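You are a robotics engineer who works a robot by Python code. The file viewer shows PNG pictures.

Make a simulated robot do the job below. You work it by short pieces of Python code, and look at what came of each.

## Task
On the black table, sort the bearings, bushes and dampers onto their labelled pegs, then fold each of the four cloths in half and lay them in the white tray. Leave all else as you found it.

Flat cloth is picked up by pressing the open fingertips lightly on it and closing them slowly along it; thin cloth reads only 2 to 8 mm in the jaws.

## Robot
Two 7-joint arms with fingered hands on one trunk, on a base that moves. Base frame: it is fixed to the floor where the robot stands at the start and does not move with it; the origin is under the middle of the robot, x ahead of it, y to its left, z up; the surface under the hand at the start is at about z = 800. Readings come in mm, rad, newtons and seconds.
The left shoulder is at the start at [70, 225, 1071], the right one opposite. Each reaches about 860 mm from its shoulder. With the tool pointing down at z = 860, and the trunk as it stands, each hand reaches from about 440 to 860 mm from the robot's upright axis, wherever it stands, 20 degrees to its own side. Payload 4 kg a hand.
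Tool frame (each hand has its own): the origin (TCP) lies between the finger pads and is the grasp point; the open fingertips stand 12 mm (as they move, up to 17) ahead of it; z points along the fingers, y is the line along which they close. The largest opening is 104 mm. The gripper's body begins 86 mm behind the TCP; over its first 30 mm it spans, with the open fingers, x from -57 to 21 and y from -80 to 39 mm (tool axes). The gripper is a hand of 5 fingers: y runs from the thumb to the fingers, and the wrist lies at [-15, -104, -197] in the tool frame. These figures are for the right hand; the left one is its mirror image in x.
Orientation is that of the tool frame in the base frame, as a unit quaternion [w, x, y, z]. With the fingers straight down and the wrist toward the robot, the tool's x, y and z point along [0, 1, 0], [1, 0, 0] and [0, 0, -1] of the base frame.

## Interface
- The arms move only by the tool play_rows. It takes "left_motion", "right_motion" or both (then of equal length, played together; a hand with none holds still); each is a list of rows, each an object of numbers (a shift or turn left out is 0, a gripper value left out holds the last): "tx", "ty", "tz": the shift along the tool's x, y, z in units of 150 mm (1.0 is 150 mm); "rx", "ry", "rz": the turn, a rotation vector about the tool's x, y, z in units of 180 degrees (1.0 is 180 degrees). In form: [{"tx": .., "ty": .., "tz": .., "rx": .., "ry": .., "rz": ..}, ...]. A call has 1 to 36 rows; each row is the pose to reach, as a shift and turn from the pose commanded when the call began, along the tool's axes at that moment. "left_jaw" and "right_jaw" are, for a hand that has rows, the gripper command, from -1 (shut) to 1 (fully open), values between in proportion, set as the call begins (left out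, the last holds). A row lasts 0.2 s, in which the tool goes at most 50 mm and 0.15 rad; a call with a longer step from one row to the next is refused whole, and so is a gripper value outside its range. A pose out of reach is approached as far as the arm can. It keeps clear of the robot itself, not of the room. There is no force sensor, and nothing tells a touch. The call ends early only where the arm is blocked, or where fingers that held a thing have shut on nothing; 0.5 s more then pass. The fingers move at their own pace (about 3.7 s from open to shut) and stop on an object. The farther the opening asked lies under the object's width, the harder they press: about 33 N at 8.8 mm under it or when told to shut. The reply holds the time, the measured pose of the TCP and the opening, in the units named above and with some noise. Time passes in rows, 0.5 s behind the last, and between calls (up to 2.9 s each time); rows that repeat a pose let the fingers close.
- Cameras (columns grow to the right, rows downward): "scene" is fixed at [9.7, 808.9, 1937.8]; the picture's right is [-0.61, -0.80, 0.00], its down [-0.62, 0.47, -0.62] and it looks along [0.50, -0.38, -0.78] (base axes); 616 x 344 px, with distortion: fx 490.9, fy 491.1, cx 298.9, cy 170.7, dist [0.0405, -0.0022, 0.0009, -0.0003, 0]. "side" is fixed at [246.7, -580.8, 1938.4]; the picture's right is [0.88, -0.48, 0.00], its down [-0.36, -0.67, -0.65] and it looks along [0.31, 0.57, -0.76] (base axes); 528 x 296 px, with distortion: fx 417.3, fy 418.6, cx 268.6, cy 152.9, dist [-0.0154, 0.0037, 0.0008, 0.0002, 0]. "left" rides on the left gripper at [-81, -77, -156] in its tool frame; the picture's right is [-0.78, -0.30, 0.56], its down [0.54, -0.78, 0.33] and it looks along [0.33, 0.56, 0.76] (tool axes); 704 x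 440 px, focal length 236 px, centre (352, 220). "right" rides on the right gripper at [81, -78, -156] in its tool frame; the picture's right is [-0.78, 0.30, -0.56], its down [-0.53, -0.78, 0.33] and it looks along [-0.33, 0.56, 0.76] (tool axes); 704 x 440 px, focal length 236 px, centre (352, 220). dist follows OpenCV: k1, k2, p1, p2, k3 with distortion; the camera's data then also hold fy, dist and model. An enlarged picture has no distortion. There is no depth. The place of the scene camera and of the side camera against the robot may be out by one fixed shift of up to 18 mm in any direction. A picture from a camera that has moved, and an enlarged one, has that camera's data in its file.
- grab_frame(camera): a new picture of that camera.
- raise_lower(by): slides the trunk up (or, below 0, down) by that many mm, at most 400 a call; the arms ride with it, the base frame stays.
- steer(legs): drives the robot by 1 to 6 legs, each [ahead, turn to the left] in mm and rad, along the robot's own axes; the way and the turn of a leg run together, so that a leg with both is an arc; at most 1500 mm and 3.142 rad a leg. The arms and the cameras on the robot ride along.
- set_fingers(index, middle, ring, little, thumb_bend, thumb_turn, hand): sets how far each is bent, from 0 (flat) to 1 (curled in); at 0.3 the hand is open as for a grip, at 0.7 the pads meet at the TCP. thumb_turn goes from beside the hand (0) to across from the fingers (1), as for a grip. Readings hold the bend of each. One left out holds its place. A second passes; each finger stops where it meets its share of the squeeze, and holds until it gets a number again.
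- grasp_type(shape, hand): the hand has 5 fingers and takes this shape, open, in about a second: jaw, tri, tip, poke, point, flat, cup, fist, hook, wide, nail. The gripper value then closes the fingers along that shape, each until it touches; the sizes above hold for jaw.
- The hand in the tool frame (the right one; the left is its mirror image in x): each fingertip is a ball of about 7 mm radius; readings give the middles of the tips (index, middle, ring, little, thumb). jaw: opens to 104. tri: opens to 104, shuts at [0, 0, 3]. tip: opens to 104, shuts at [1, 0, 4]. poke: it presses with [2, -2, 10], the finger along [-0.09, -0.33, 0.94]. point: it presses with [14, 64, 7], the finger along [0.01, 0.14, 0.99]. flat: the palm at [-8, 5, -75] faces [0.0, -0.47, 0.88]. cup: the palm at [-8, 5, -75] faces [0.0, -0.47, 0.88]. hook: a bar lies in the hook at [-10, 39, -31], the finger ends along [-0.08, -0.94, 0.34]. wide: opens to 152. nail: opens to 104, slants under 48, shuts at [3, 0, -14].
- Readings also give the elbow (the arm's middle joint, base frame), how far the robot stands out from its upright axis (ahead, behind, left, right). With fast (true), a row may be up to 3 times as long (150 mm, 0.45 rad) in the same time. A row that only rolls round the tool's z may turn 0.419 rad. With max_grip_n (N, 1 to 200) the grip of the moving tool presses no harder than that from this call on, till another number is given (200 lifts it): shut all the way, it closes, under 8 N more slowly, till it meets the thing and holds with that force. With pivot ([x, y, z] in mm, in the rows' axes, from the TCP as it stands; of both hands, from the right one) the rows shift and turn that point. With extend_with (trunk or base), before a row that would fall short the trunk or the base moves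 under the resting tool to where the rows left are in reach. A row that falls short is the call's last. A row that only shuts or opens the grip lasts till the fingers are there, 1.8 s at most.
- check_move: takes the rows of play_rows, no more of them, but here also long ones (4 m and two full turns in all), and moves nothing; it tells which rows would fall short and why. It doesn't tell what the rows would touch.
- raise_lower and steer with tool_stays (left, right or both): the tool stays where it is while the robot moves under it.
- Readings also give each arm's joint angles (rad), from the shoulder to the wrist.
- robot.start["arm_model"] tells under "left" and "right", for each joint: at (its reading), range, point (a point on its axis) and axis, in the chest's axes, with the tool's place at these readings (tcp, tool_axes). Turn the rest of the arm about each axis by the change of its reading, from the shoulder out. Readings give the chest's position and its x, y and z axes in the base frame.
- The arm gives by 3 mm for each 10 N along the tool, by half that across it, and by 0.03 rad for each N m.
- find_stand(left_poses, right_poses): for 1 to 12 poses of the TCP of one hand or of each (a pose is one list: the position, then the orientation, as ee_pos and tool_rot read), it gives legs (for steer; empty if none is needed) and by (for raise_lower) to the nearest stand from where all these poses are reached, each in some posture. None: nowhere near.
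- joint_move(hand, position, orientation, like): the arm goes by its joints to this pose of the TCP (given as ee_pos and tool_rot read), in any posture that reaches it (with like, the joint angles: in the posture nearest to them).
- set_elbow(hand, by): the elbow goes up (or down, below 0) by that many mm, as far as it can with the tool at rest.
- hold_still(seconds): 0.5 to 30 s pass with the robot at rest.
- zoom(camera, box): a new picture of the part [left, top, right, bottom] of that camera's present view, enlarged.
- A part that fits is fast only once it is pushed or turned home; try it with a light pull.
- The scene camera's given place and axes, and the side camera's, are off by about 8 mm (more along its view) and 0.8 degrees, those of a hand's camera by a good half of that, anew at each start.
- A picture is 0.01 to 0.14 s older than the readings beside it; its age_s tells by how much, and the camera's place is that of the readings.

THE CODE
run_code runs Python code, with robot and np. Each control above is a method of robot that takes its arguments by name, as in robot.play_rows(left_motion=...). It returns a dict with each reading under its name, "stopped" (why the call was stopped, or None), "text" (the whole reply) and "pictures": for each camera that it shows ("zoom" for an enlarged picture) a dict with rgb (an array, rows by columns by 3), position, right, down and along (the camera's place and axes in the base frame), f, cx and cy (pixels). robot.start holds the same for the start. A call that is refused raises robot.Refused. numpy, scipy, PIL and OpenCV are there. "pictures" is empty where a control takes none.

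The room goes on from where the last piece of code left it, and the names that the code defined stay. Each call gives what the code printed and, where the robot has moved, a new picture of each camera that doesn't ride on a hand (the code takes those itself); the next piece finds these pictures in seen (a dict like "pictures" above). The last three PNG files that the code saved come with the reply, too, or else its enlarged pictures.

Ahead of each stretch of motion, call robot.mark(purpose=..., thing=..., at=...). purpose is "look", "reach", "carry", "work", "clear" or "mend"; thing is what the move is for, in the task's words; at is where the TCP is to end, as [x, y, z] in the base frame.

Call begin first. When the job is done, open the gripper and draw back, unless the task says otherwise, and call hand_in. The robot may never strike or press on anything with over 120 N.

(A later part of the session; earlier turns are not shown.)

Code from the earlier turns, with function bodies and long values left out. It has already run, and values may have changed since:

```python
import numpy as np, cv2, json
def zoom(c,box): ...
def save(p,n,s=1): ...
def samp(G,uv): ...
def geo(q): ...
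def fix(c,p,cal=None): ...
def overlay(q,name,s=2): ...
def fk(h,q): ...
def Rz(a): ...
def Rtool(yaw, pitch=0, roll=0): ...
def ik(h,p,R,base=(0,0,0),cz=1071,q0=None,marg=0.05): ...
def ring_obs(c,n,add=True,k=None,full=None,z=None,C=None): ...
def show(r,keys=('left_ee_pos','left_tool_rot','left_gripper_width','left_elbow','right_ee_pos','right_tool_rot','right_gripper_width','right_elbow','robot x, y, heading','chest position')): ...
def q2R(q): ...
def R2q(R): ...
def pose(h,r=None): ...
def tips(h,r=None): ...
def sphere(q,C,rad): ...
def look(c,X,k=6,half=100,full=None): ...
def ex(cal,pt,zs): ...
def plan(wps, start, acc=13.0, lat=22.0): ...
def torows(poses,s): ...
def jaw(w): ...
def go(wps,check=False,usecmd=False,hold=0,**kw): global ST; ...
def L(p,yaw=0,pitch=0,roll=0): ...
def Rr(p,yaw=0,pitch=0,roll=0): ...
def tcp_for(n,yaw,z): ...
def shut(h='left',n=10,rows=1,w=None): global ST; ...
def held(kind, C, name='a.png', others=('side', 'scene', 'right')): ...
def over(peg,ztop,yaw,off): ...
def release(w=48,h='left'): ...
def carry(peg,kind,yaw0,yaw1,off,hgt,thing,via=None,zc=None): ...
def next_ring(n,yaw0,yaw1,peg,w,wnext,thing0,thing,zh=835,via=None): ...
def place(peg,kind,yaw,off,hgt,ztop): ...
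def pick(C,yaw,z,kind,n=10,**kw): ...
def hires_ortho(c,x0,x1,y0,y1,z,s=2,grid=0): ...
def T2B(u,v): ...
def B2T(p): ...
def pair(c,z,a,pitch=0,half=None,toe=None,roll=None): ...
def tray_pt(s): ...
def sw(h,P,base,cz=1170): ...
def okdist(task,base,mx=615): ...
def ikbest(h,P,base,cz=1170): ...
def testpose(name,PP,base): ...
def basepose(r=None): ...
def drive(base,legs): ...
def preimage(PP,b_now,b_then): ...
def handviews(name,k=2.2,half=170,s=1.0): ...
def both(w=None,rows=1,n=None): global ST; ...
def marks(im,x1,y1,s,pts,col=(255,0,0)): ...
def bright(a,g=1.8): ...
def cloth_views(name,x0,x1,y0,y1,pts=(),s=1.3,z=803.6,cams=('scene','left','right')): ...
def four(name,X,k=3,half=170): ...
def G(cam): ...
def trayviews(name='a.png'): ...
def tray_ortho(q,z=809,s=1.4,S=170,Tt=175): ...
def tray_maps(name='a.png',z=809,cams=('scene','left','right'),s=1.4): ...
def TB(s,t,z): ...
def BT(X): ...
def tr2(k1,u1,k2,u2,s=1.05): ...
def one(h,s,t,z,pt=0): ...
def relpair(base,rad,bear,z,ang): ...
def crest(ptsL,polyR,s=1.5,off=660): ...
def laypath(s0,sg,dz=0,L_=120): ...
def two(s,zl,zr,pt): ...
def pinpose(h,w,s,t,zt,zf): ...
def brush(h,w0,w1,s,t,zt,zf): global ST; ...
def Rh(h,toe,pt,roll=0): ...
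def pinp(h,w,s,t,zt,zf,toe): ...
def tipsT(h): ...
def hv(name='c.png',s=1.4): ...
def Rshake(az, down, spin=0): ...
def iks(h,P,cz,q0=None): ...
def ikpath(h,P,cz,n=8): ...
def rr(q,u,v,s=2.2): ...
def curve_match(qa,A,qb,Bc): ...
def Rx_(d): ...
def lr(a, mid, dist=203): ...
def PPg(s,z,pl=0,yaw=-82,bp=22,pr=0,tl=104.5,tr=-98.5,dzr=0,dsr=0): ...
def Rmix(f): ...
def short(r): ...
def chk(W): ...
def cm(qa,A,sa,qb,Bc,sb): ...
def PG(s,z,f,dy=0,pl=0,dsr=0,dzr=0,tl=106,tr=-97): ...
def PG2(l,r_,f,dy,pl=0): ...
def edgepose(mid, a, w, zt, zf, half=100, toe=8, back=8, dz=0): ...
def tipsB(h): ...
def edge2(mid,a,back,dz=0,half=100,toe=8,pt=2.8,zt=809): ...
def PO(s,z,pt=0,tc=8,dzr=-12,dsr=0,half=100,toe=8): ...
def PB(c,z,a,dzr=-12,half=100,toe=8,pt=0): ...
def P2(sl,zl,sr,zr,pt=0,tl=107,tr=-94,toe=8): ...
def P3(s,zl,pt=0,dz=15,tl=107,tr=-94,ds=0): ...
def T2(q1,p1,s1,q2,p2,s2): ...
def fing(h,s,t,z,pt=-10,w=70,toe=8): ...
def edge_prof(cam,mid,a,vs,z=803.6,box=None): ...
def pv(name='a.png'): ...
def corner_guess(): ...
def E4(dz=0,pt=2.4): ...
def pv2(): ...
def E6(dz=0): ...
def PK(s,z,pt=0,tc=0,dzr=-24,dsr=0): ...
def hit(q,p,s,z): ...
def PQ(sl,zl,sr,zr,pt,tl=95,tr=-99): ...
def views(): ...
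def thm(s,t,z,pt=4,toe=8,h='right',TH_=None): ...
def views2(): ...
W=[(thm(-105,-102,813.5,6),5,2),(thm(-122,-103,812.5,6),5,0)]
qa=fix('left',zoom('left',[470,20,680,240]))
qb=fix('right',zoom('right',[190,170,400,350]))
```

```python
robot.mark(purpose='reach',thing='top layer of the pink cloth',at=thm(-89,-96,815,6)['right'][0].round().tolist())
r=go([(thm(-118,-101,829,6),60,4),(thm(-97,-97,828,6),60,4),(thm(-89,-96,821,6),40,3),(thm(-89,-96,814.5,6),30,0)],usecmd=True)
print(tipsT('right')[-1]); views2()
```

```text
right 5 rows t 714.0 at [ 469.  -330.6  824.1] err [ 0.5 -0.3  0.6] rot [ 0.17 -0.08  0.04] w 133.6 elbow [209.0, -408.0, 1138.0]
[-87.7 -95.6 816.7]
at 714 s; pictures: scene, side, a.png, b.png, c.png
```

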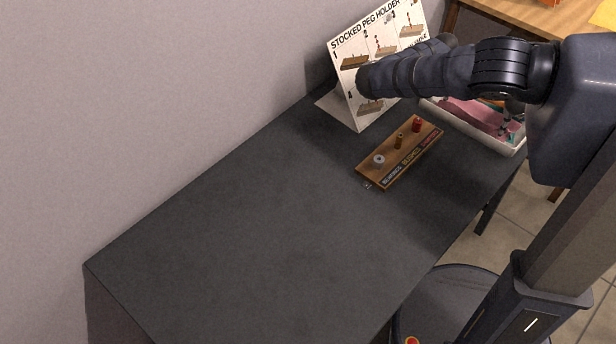

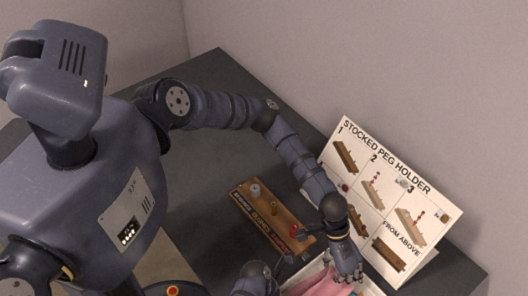

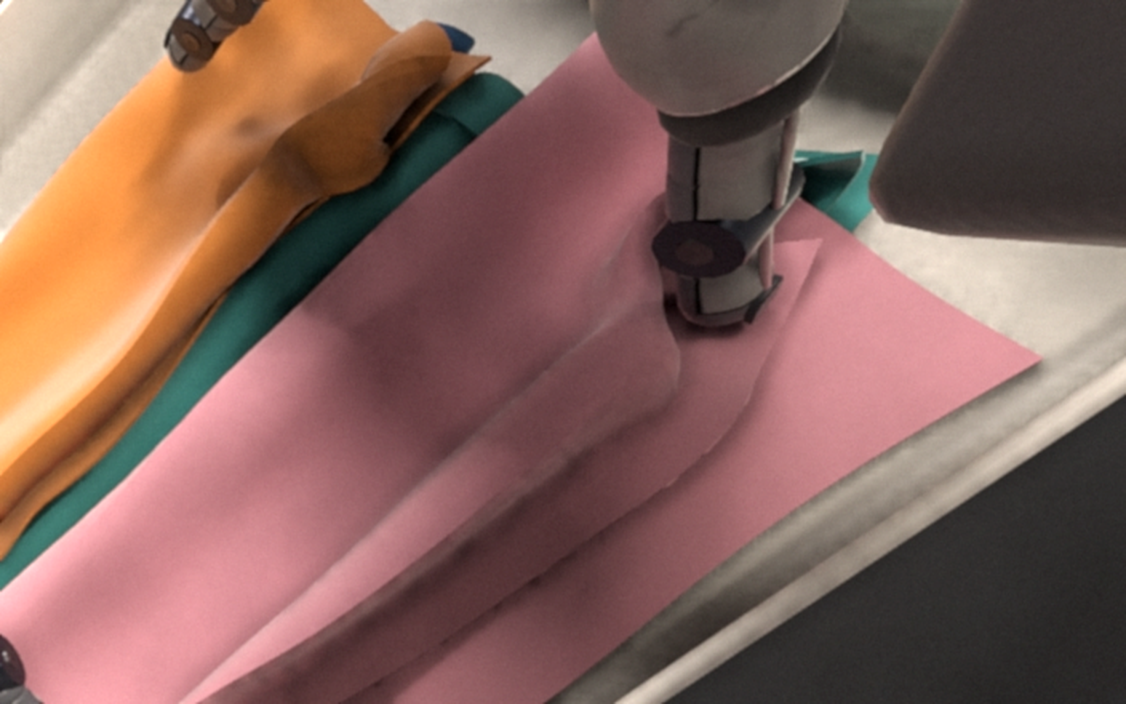

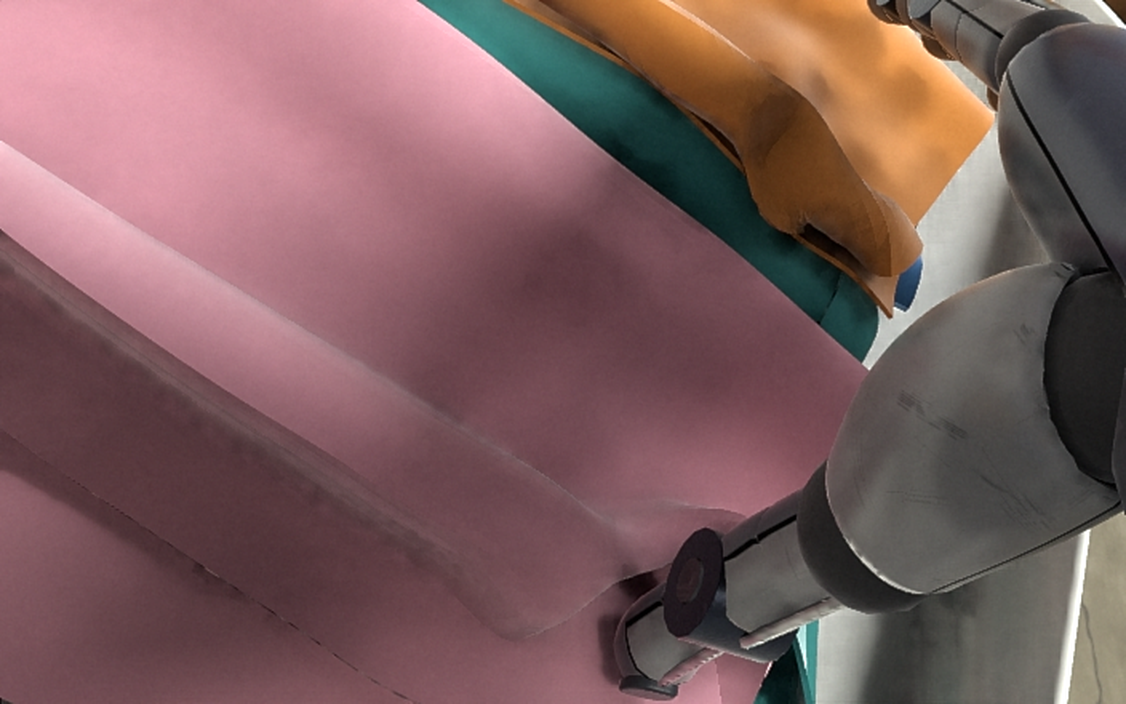

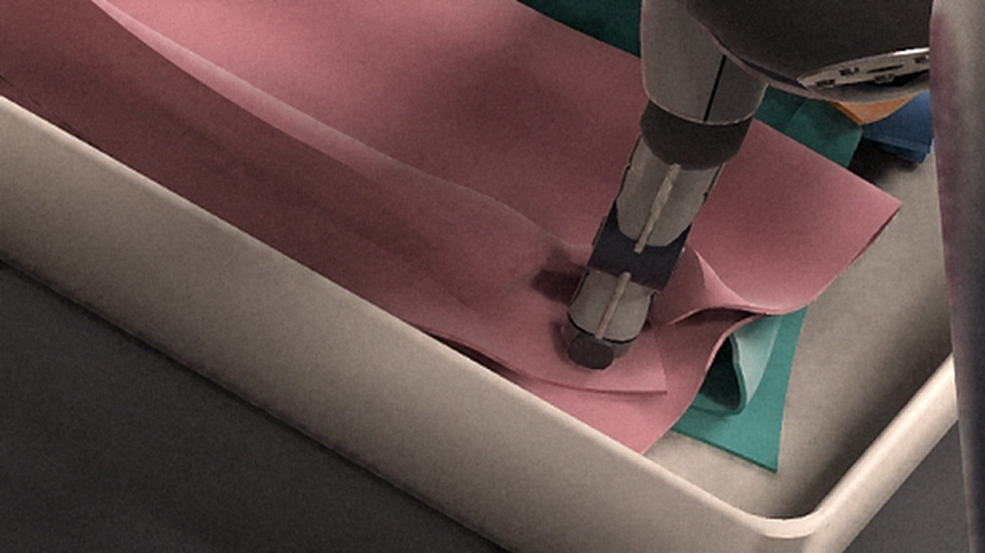

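```python
robot.mark(purpose='work',thing='smooth the top layer of the pink cloth',at=thm(-107,-97,813,6)['right'][0].round().tolist())
r=go([(thm(-107,-97,813,6),25,0)],usecmd=True)
print(tipsT('right')[-1]); views2()
```

```text
right 3 rows t 715.1 at [ 464.7 -313.3  822. ] err [ 0.5 -0.5  0. ] rot [ 0.17 -0.08  0.04] w 132.7 elbow [214.0, -401.0, 1134.0]
[-104.4  -96.4  813.3]
at 715 s; pictures: scene, side, a.png, b.png, c.png
```

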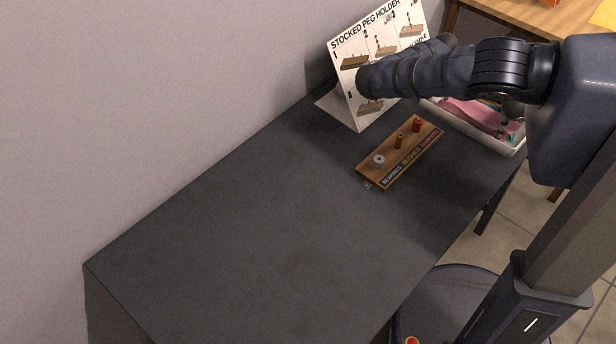

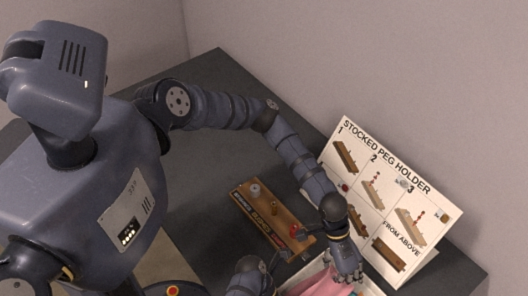

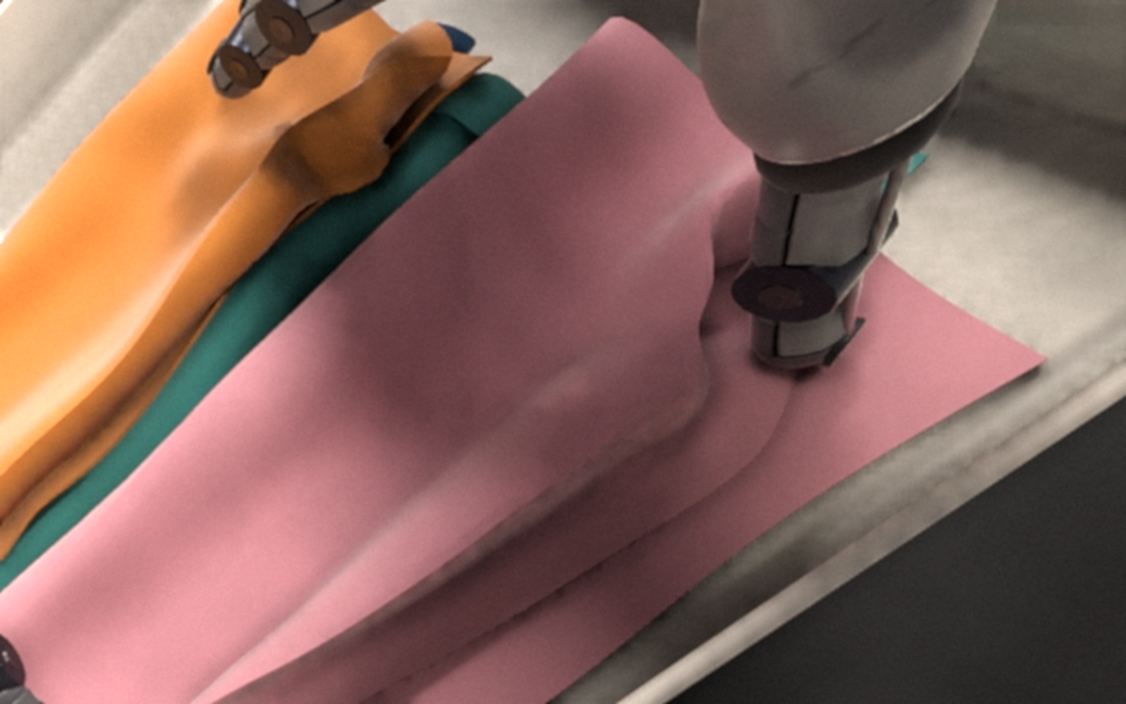

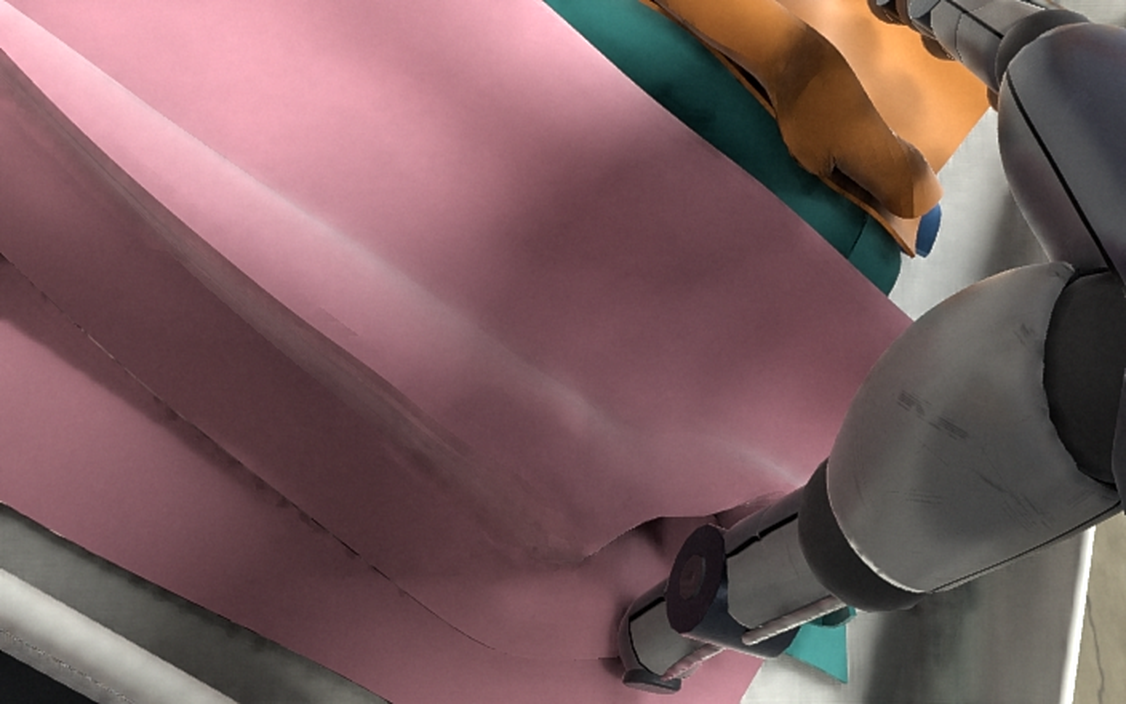

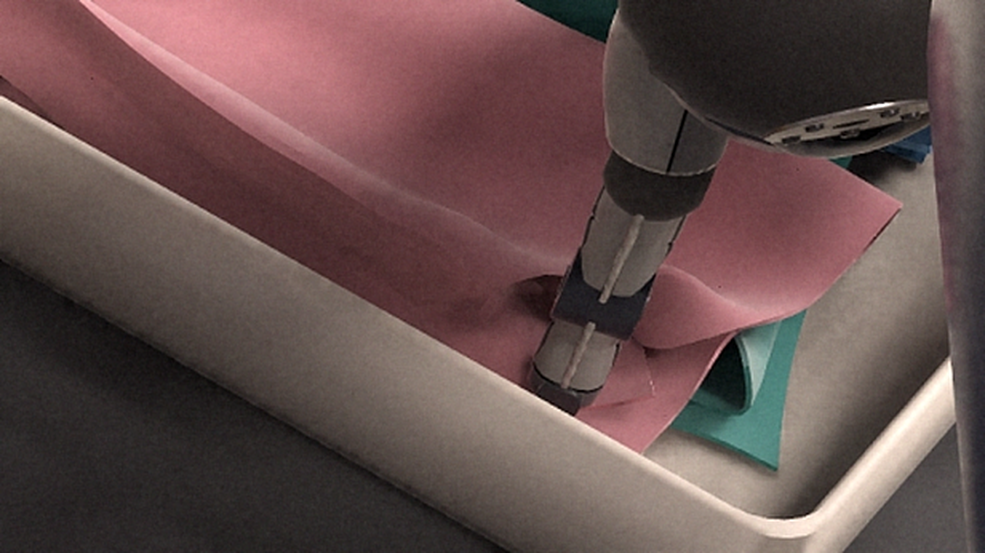

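```python
robot.mark(purpose='work',thing='smooth the top layer of the pink cloth',at=thm(-106,-97,809.5,5)['right'][0].round().tolist())
r=go([(thm(-107,-97,825,6),60,3),(thm(-96,-96,825,6),60,3),(thm(-88,-96,819,5),40,2),(thm(-88,-96,811.5,5),25,0)],usecmd=True)
print(tipsT('right'))
r=go([(thm(-104,-97,809.5,5),16,0)],usecmd=True)
print(tipsT('right')[-1]); views2()
```

```text
right 5 rows t 716.5 at [ 469.6 -331.9  822.4] err [ 0.9 -0.4  2.9] rot [ 0.2  -0.09  0.04] w 134.2 elbow [207.0, -411.0, 1138.0]
[[  54.6  -65.9  848.8]
 [  67.3  -85.4  842.7]
 [  62.5 -106.1  848.7]
 [  44.8 -128.4  861.7]
 [ -86.2  -96.   815.8]]
right 2 rows t 717.6 at [ 466.7 -319.1  822.3] err [ 1.9 -3.2  4.8] rot [ 0.45 -0.17 -0.09] w 128.7 elbow [211.0, -406.0, 1136.0]
[-93.3 -96.4 814. ]
at 718 s; pictures: scene, side, a.png, b.png, c.png
```

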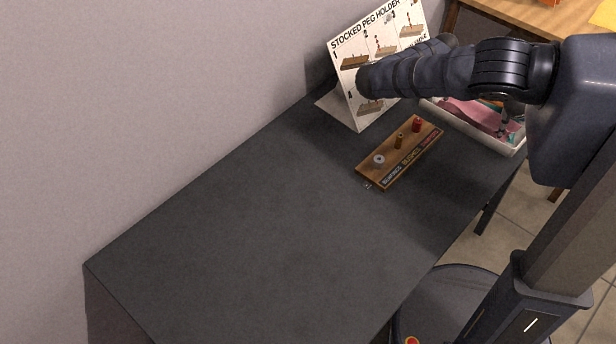

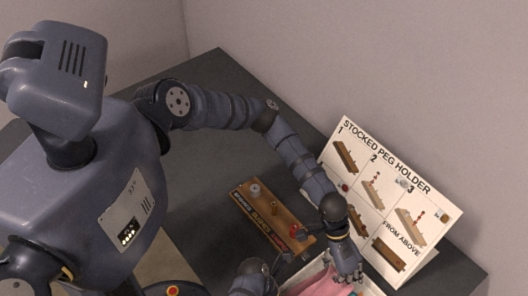

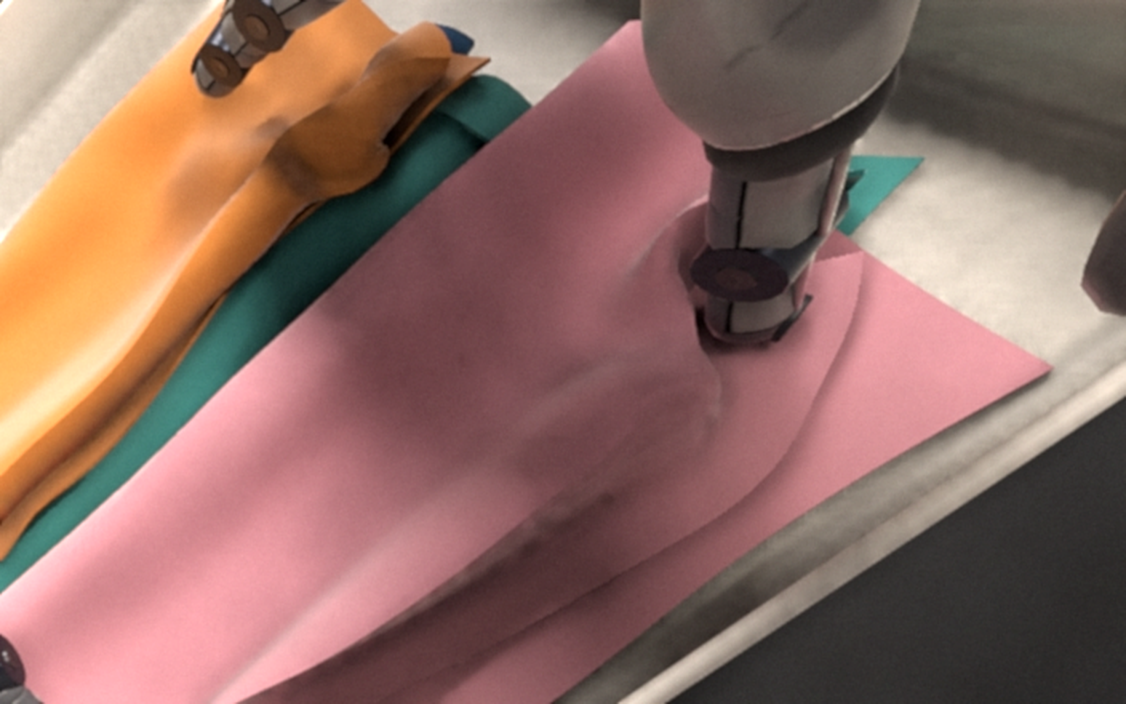

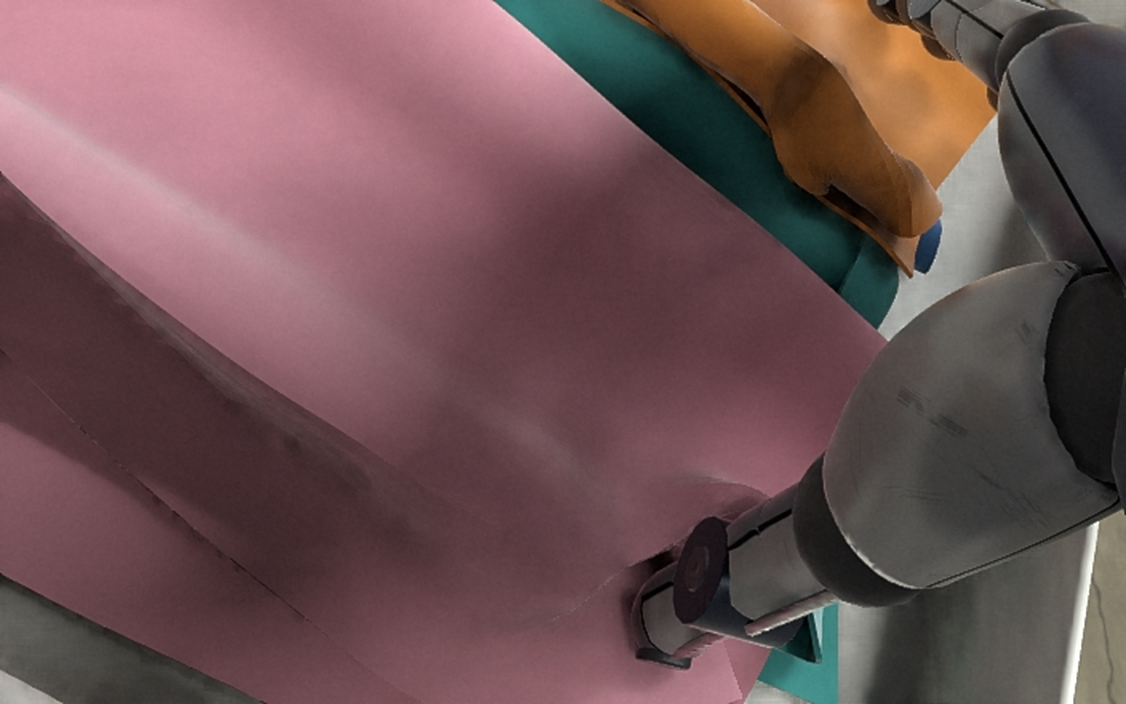

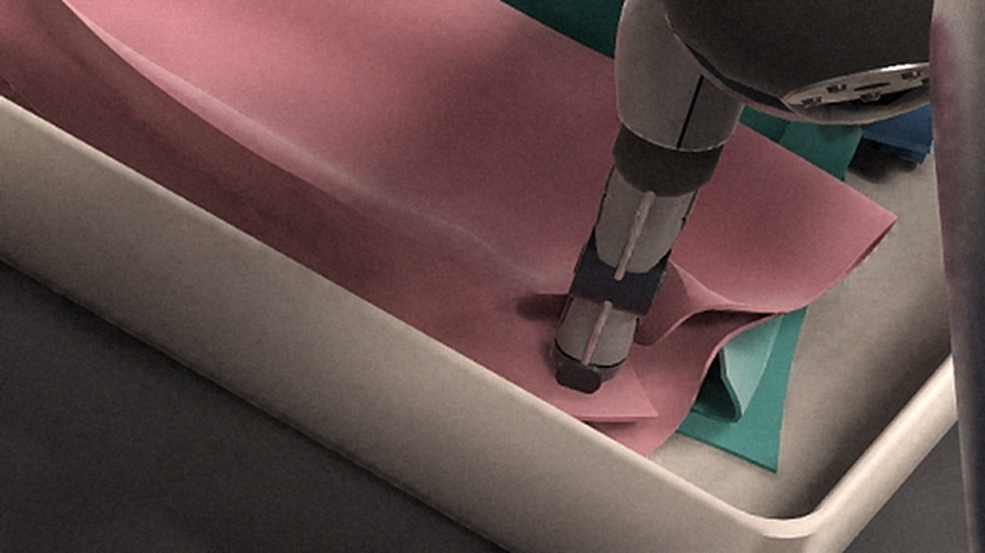

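```python
robot.mark(purpose='work',thing='smooth the top layer of the pink cloth',at=thm(-122,-99,810,5)['right'][0].round().tolist())
r=go([(thm(-122,-99,810,5),16,0)],usecmd=True)
print(tipsT('right')[-1]); views2()
```

```text
right 3 rows t 718.4 at [ 461.2 -301.1  821.4] err [ 1.6 -2.5  3.4] rot [ 0.33 -0.19  0.04] w 130.2 elbow [213.0, -399.0, 1130.0]
[-114.7  -97.5  814. ]
at 719 s; pictures: scene, side, a.png, b.png, c.png
```

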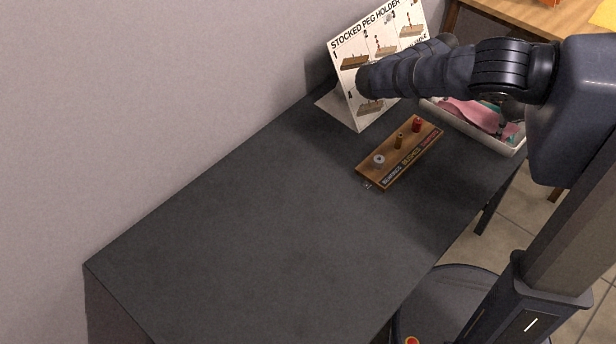

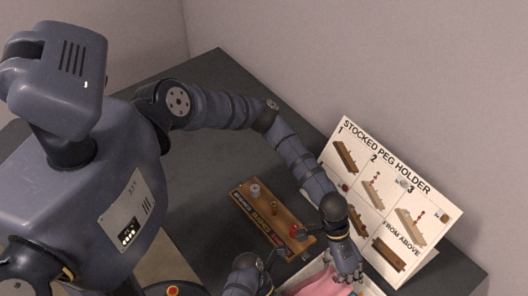

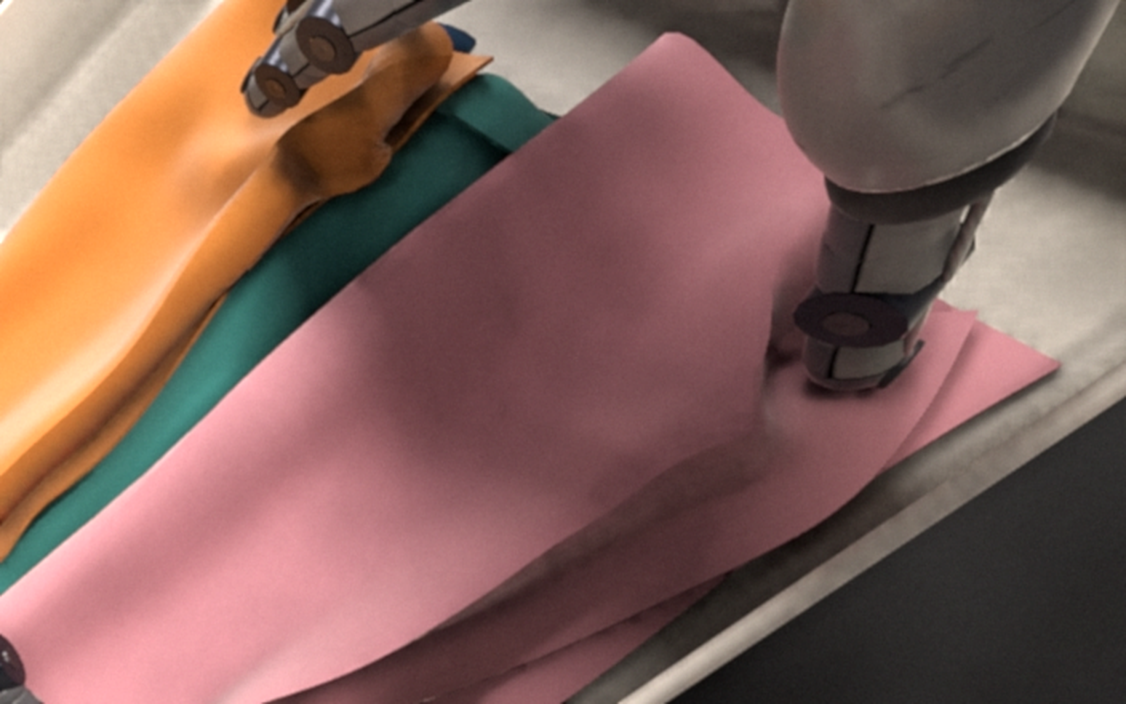

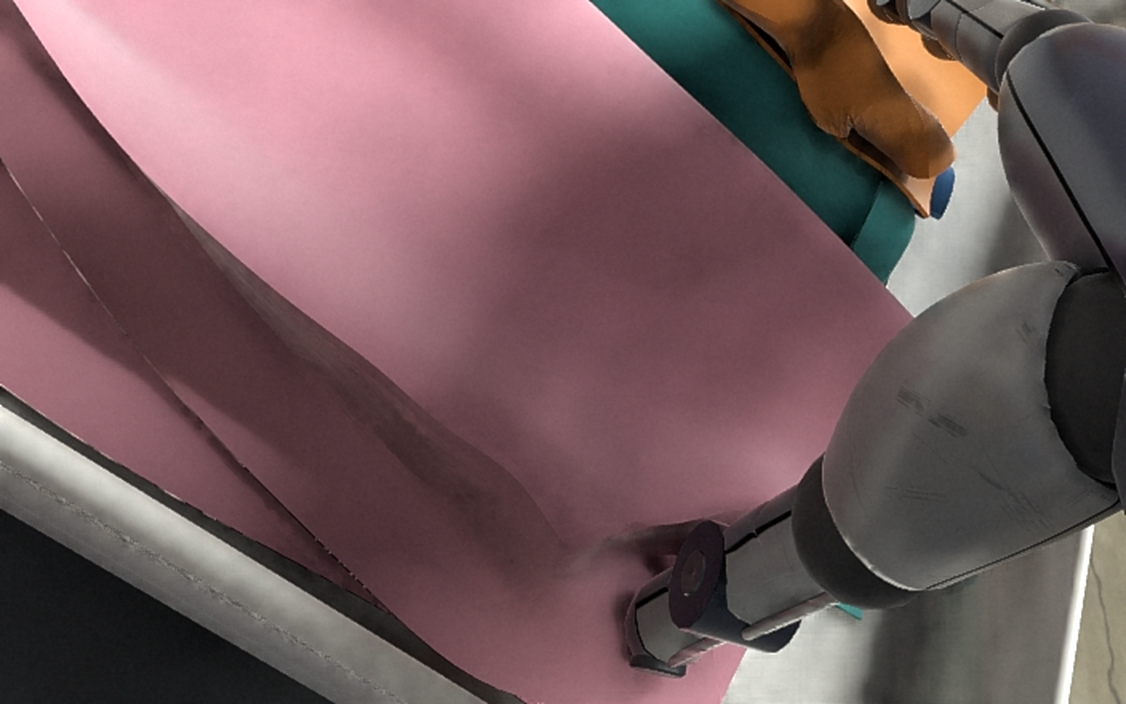

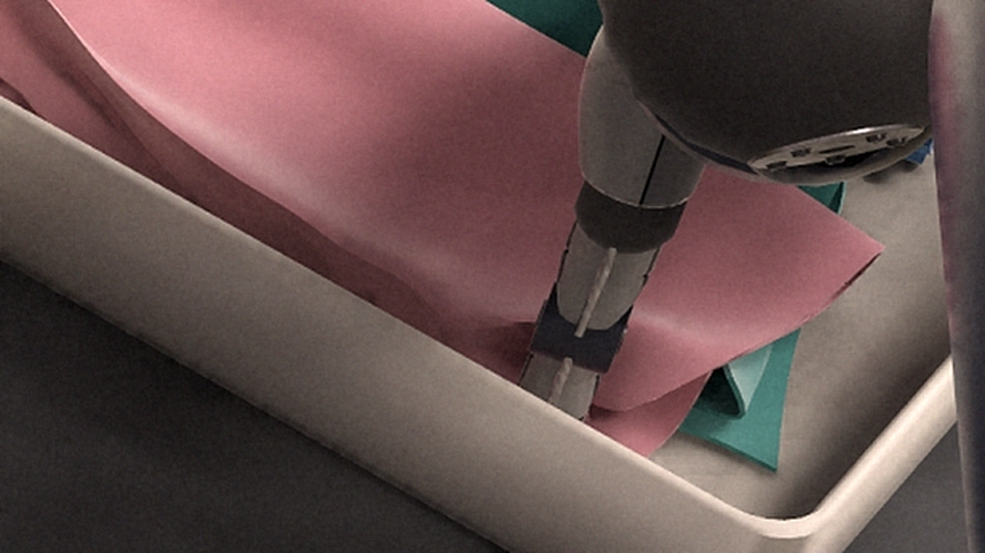

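```python
robot.mark(purpose='clear',thing='pink cloth',at=thm(-112,-97,850,5)['right'][0].round().tolist())
r=go([(thm(-117,-98,818,5),30,2),(thm(-112,-97,850,5),80,0)],usecmd=True)
print(tipsT('right')[-1]); qa,qb,qs=views()
```

```text
right 4 rows t 719.8 at [ 463.5 -308.1  857.5] err [ 0.1 -0.  -0.5] rot [-0.03 -0.13  0.04] w 133.6 elbow [215.0, -413.0, 1149.0]
[-110.7  -96.4  850. ]
at 720 s; pictures: scene, side, a.png, c.png, b.png
```

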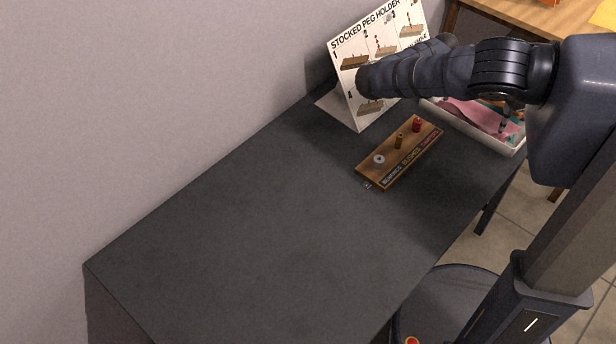

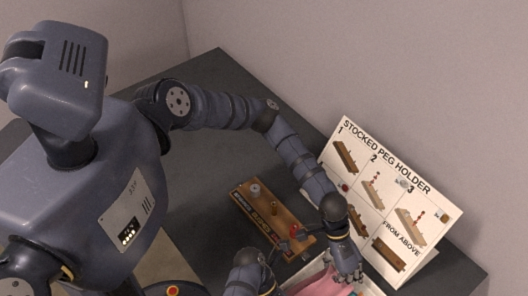

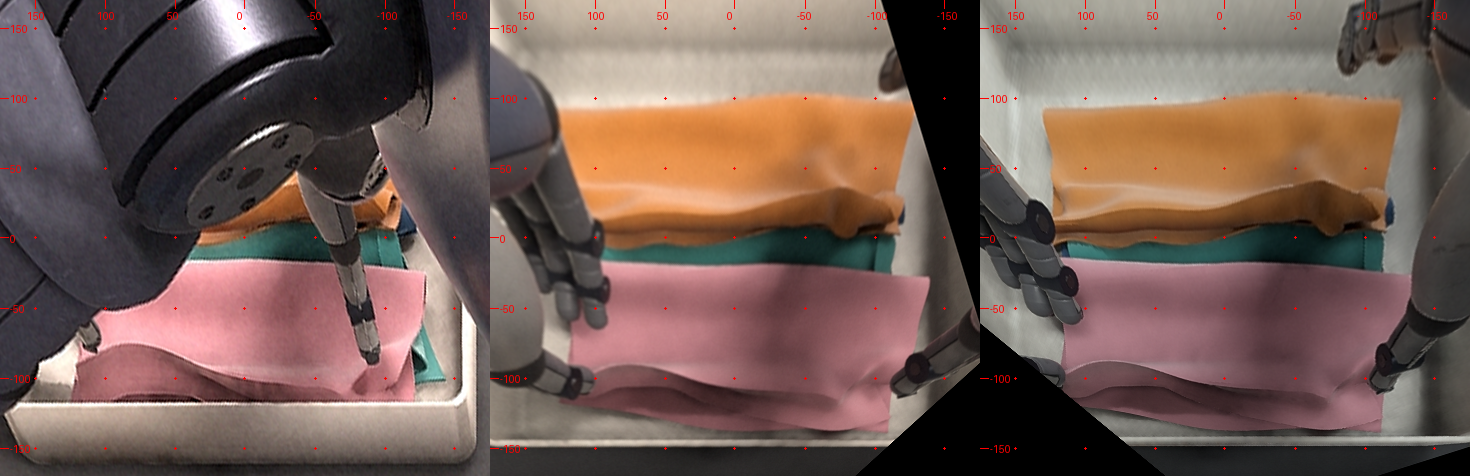

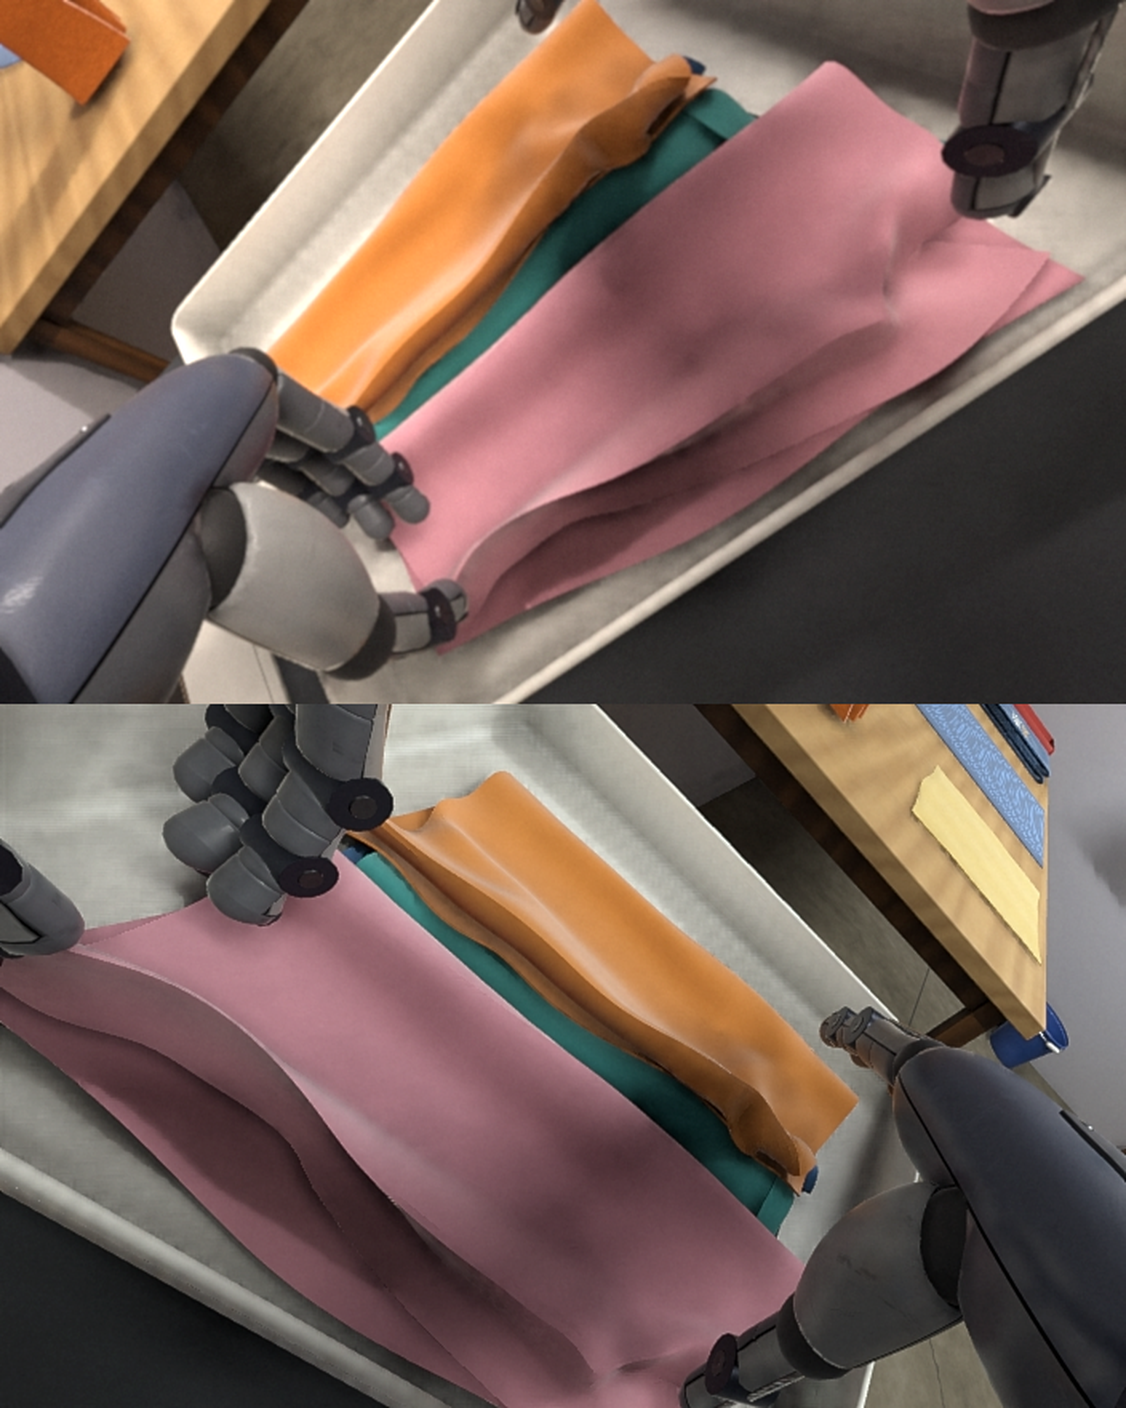

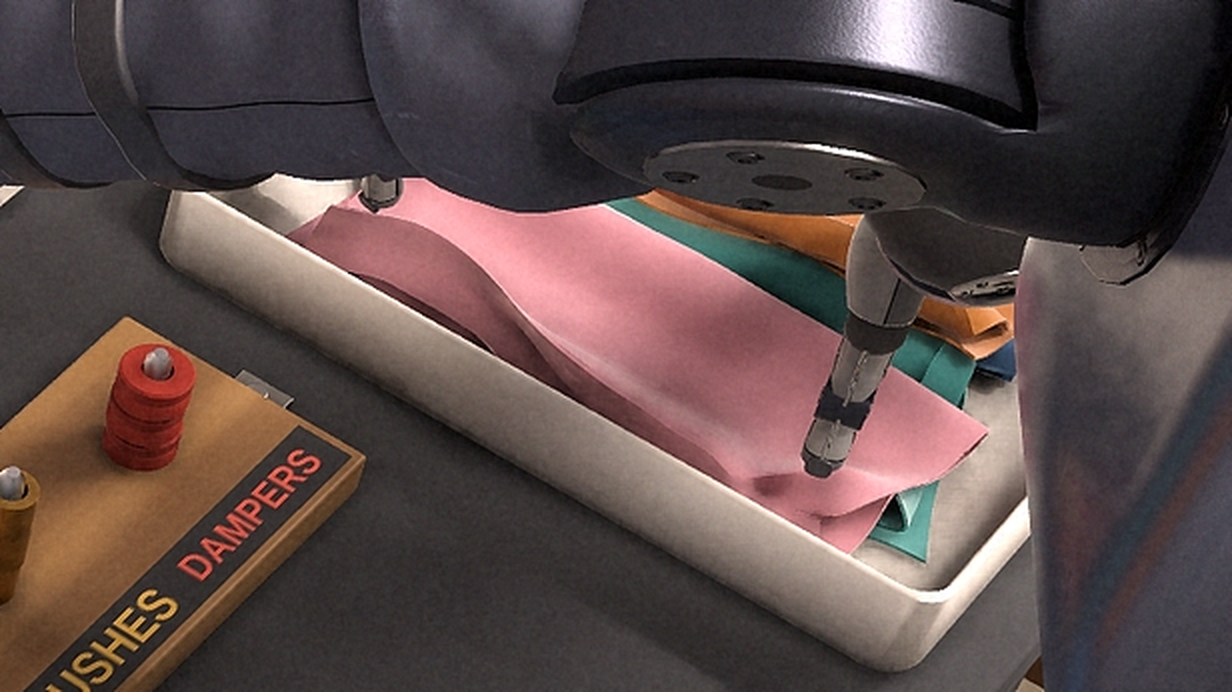

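```python
W=[(P2(-80,990,-70,990,0,100,-105),170,0)]
r=go(W,check=True,usecmd=True)
robot.mark(purpose='clear',thing='cloths in the white tray',at=TB(-70,-105,990).round().tolist())
r=go(W,usecmd=True,left_jaw=1,right_jaw=1)
print(r['text'])
tray_maps('a.png',z=818)
qa=fix('left',zoom('left',[330,40,660,340])); qb=fix('right',zoom('right',[60,40,390,340]))
save(bright(np.vstack([qa['rgb'],qb['rgb']]),1.2),'c.png',1.6)
qs=fix('scene',zoom('scene',[345,75,535,200])); save(qs['rgb'],'b.png',2)
```

```text
7 rows: every row is in reach
left fingertips at the last pose, as now bent (base frame): [[640.0, -263.0, 986.0], [657.0, -266.0, 986.0], [674.0, -277.0, 990.0], [691.0, -306.0, 1009.0], [640.0, -224.0, 987.0]]
right fingertips at the last pose, as now bent (base frame): [[485.0, -381.0, 1009.0], [468.0, -396.0, 1003.0], [446.0, -395.0, 1008.0], [420.0, -383.0, 1023.0], [430.0, -244.0, 987.0]]
left 7 rows t 721.8 at [ 646.2 -251.   989.7] err [ 0.3 -0.7 -0.3] rot [0.34 0.12 0.01] w 103.8 elbow [642.0, 163.0, 1176.0]
right 7 rows t 721.8 at [ 446.6 -297.4  989.6] err [ 0.5 -0.3 -0.4] rot [ 0.13 -0.09  0.02] w 97.3 elbow [215.0, -452.0, 1210.0]
time_s: 721.8
left_ee_pos: [646.2, -251.0, 989.7]
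left_tool_rot: [-0.003, 1.0, 0.021, -0.001]
left_gripper_width: 103.8
left_shape: jaw
left_bend: [0.3, 0.3, 0.3, 0.32, 0.3, 0.97]
left_fingertips: [[-5.6, 58.0, 3.3], [10.7, 58.6, 4.1], [28.1, 59.8, 0.0], [43.1, 54.6, -18.0], [0.3, -59.0, 2.2]]
left_joint angles: [0.677, 0.986, -0.855, 1.904, 1.087, -0.997, 0.061]
left_elbow: [642.0, 163.0, 1176.0]
right_ee_pos: [446.6, -297.4, 989.6]
right_tool_rot: [-0.001, 0.987, 0.16, 0.001]
right_gripper_width: 97.3
right_shape: jaw
right_bend: [0.31, 0.3, 0.3, 0.31, 0.3, 0.97]
right_fingertips: [[7.4, 57.8, 2.7], [-11.4, 59.8, 4.1], [-26.6, 60.0, -0.4], [-42.7, 56.4, -17.4], [1.6, -59.4, 2.5]]
right_joint angles: [1.243, 0.091, -1.714, 1.901, 0.682, -1.908, 2.166]
right_elbow: [215.0, -452.0, 1210.0]
left joints allow a turn about the tool's z of: [3.142, -1.571]
right joints allow a turn about the tool's z of: [0.873, -1.745]
trunk travel left (down, up): [-815.0, 125.0]
robot x, y, heading: [141.0, -8.6, -0.85]
stands out: [600.0, 270.0, 570.0, 310.0]
chest position: [139.4, -10.2, 1319.7]
chest axes: [[0.6604, -0.7509, -0.0002], [0.7509, 0.6604, -0.0002], [0.0003, 0.0, 1.0]]
at 726 s; pictures: scene, side, a.png, c.png, b.png
```

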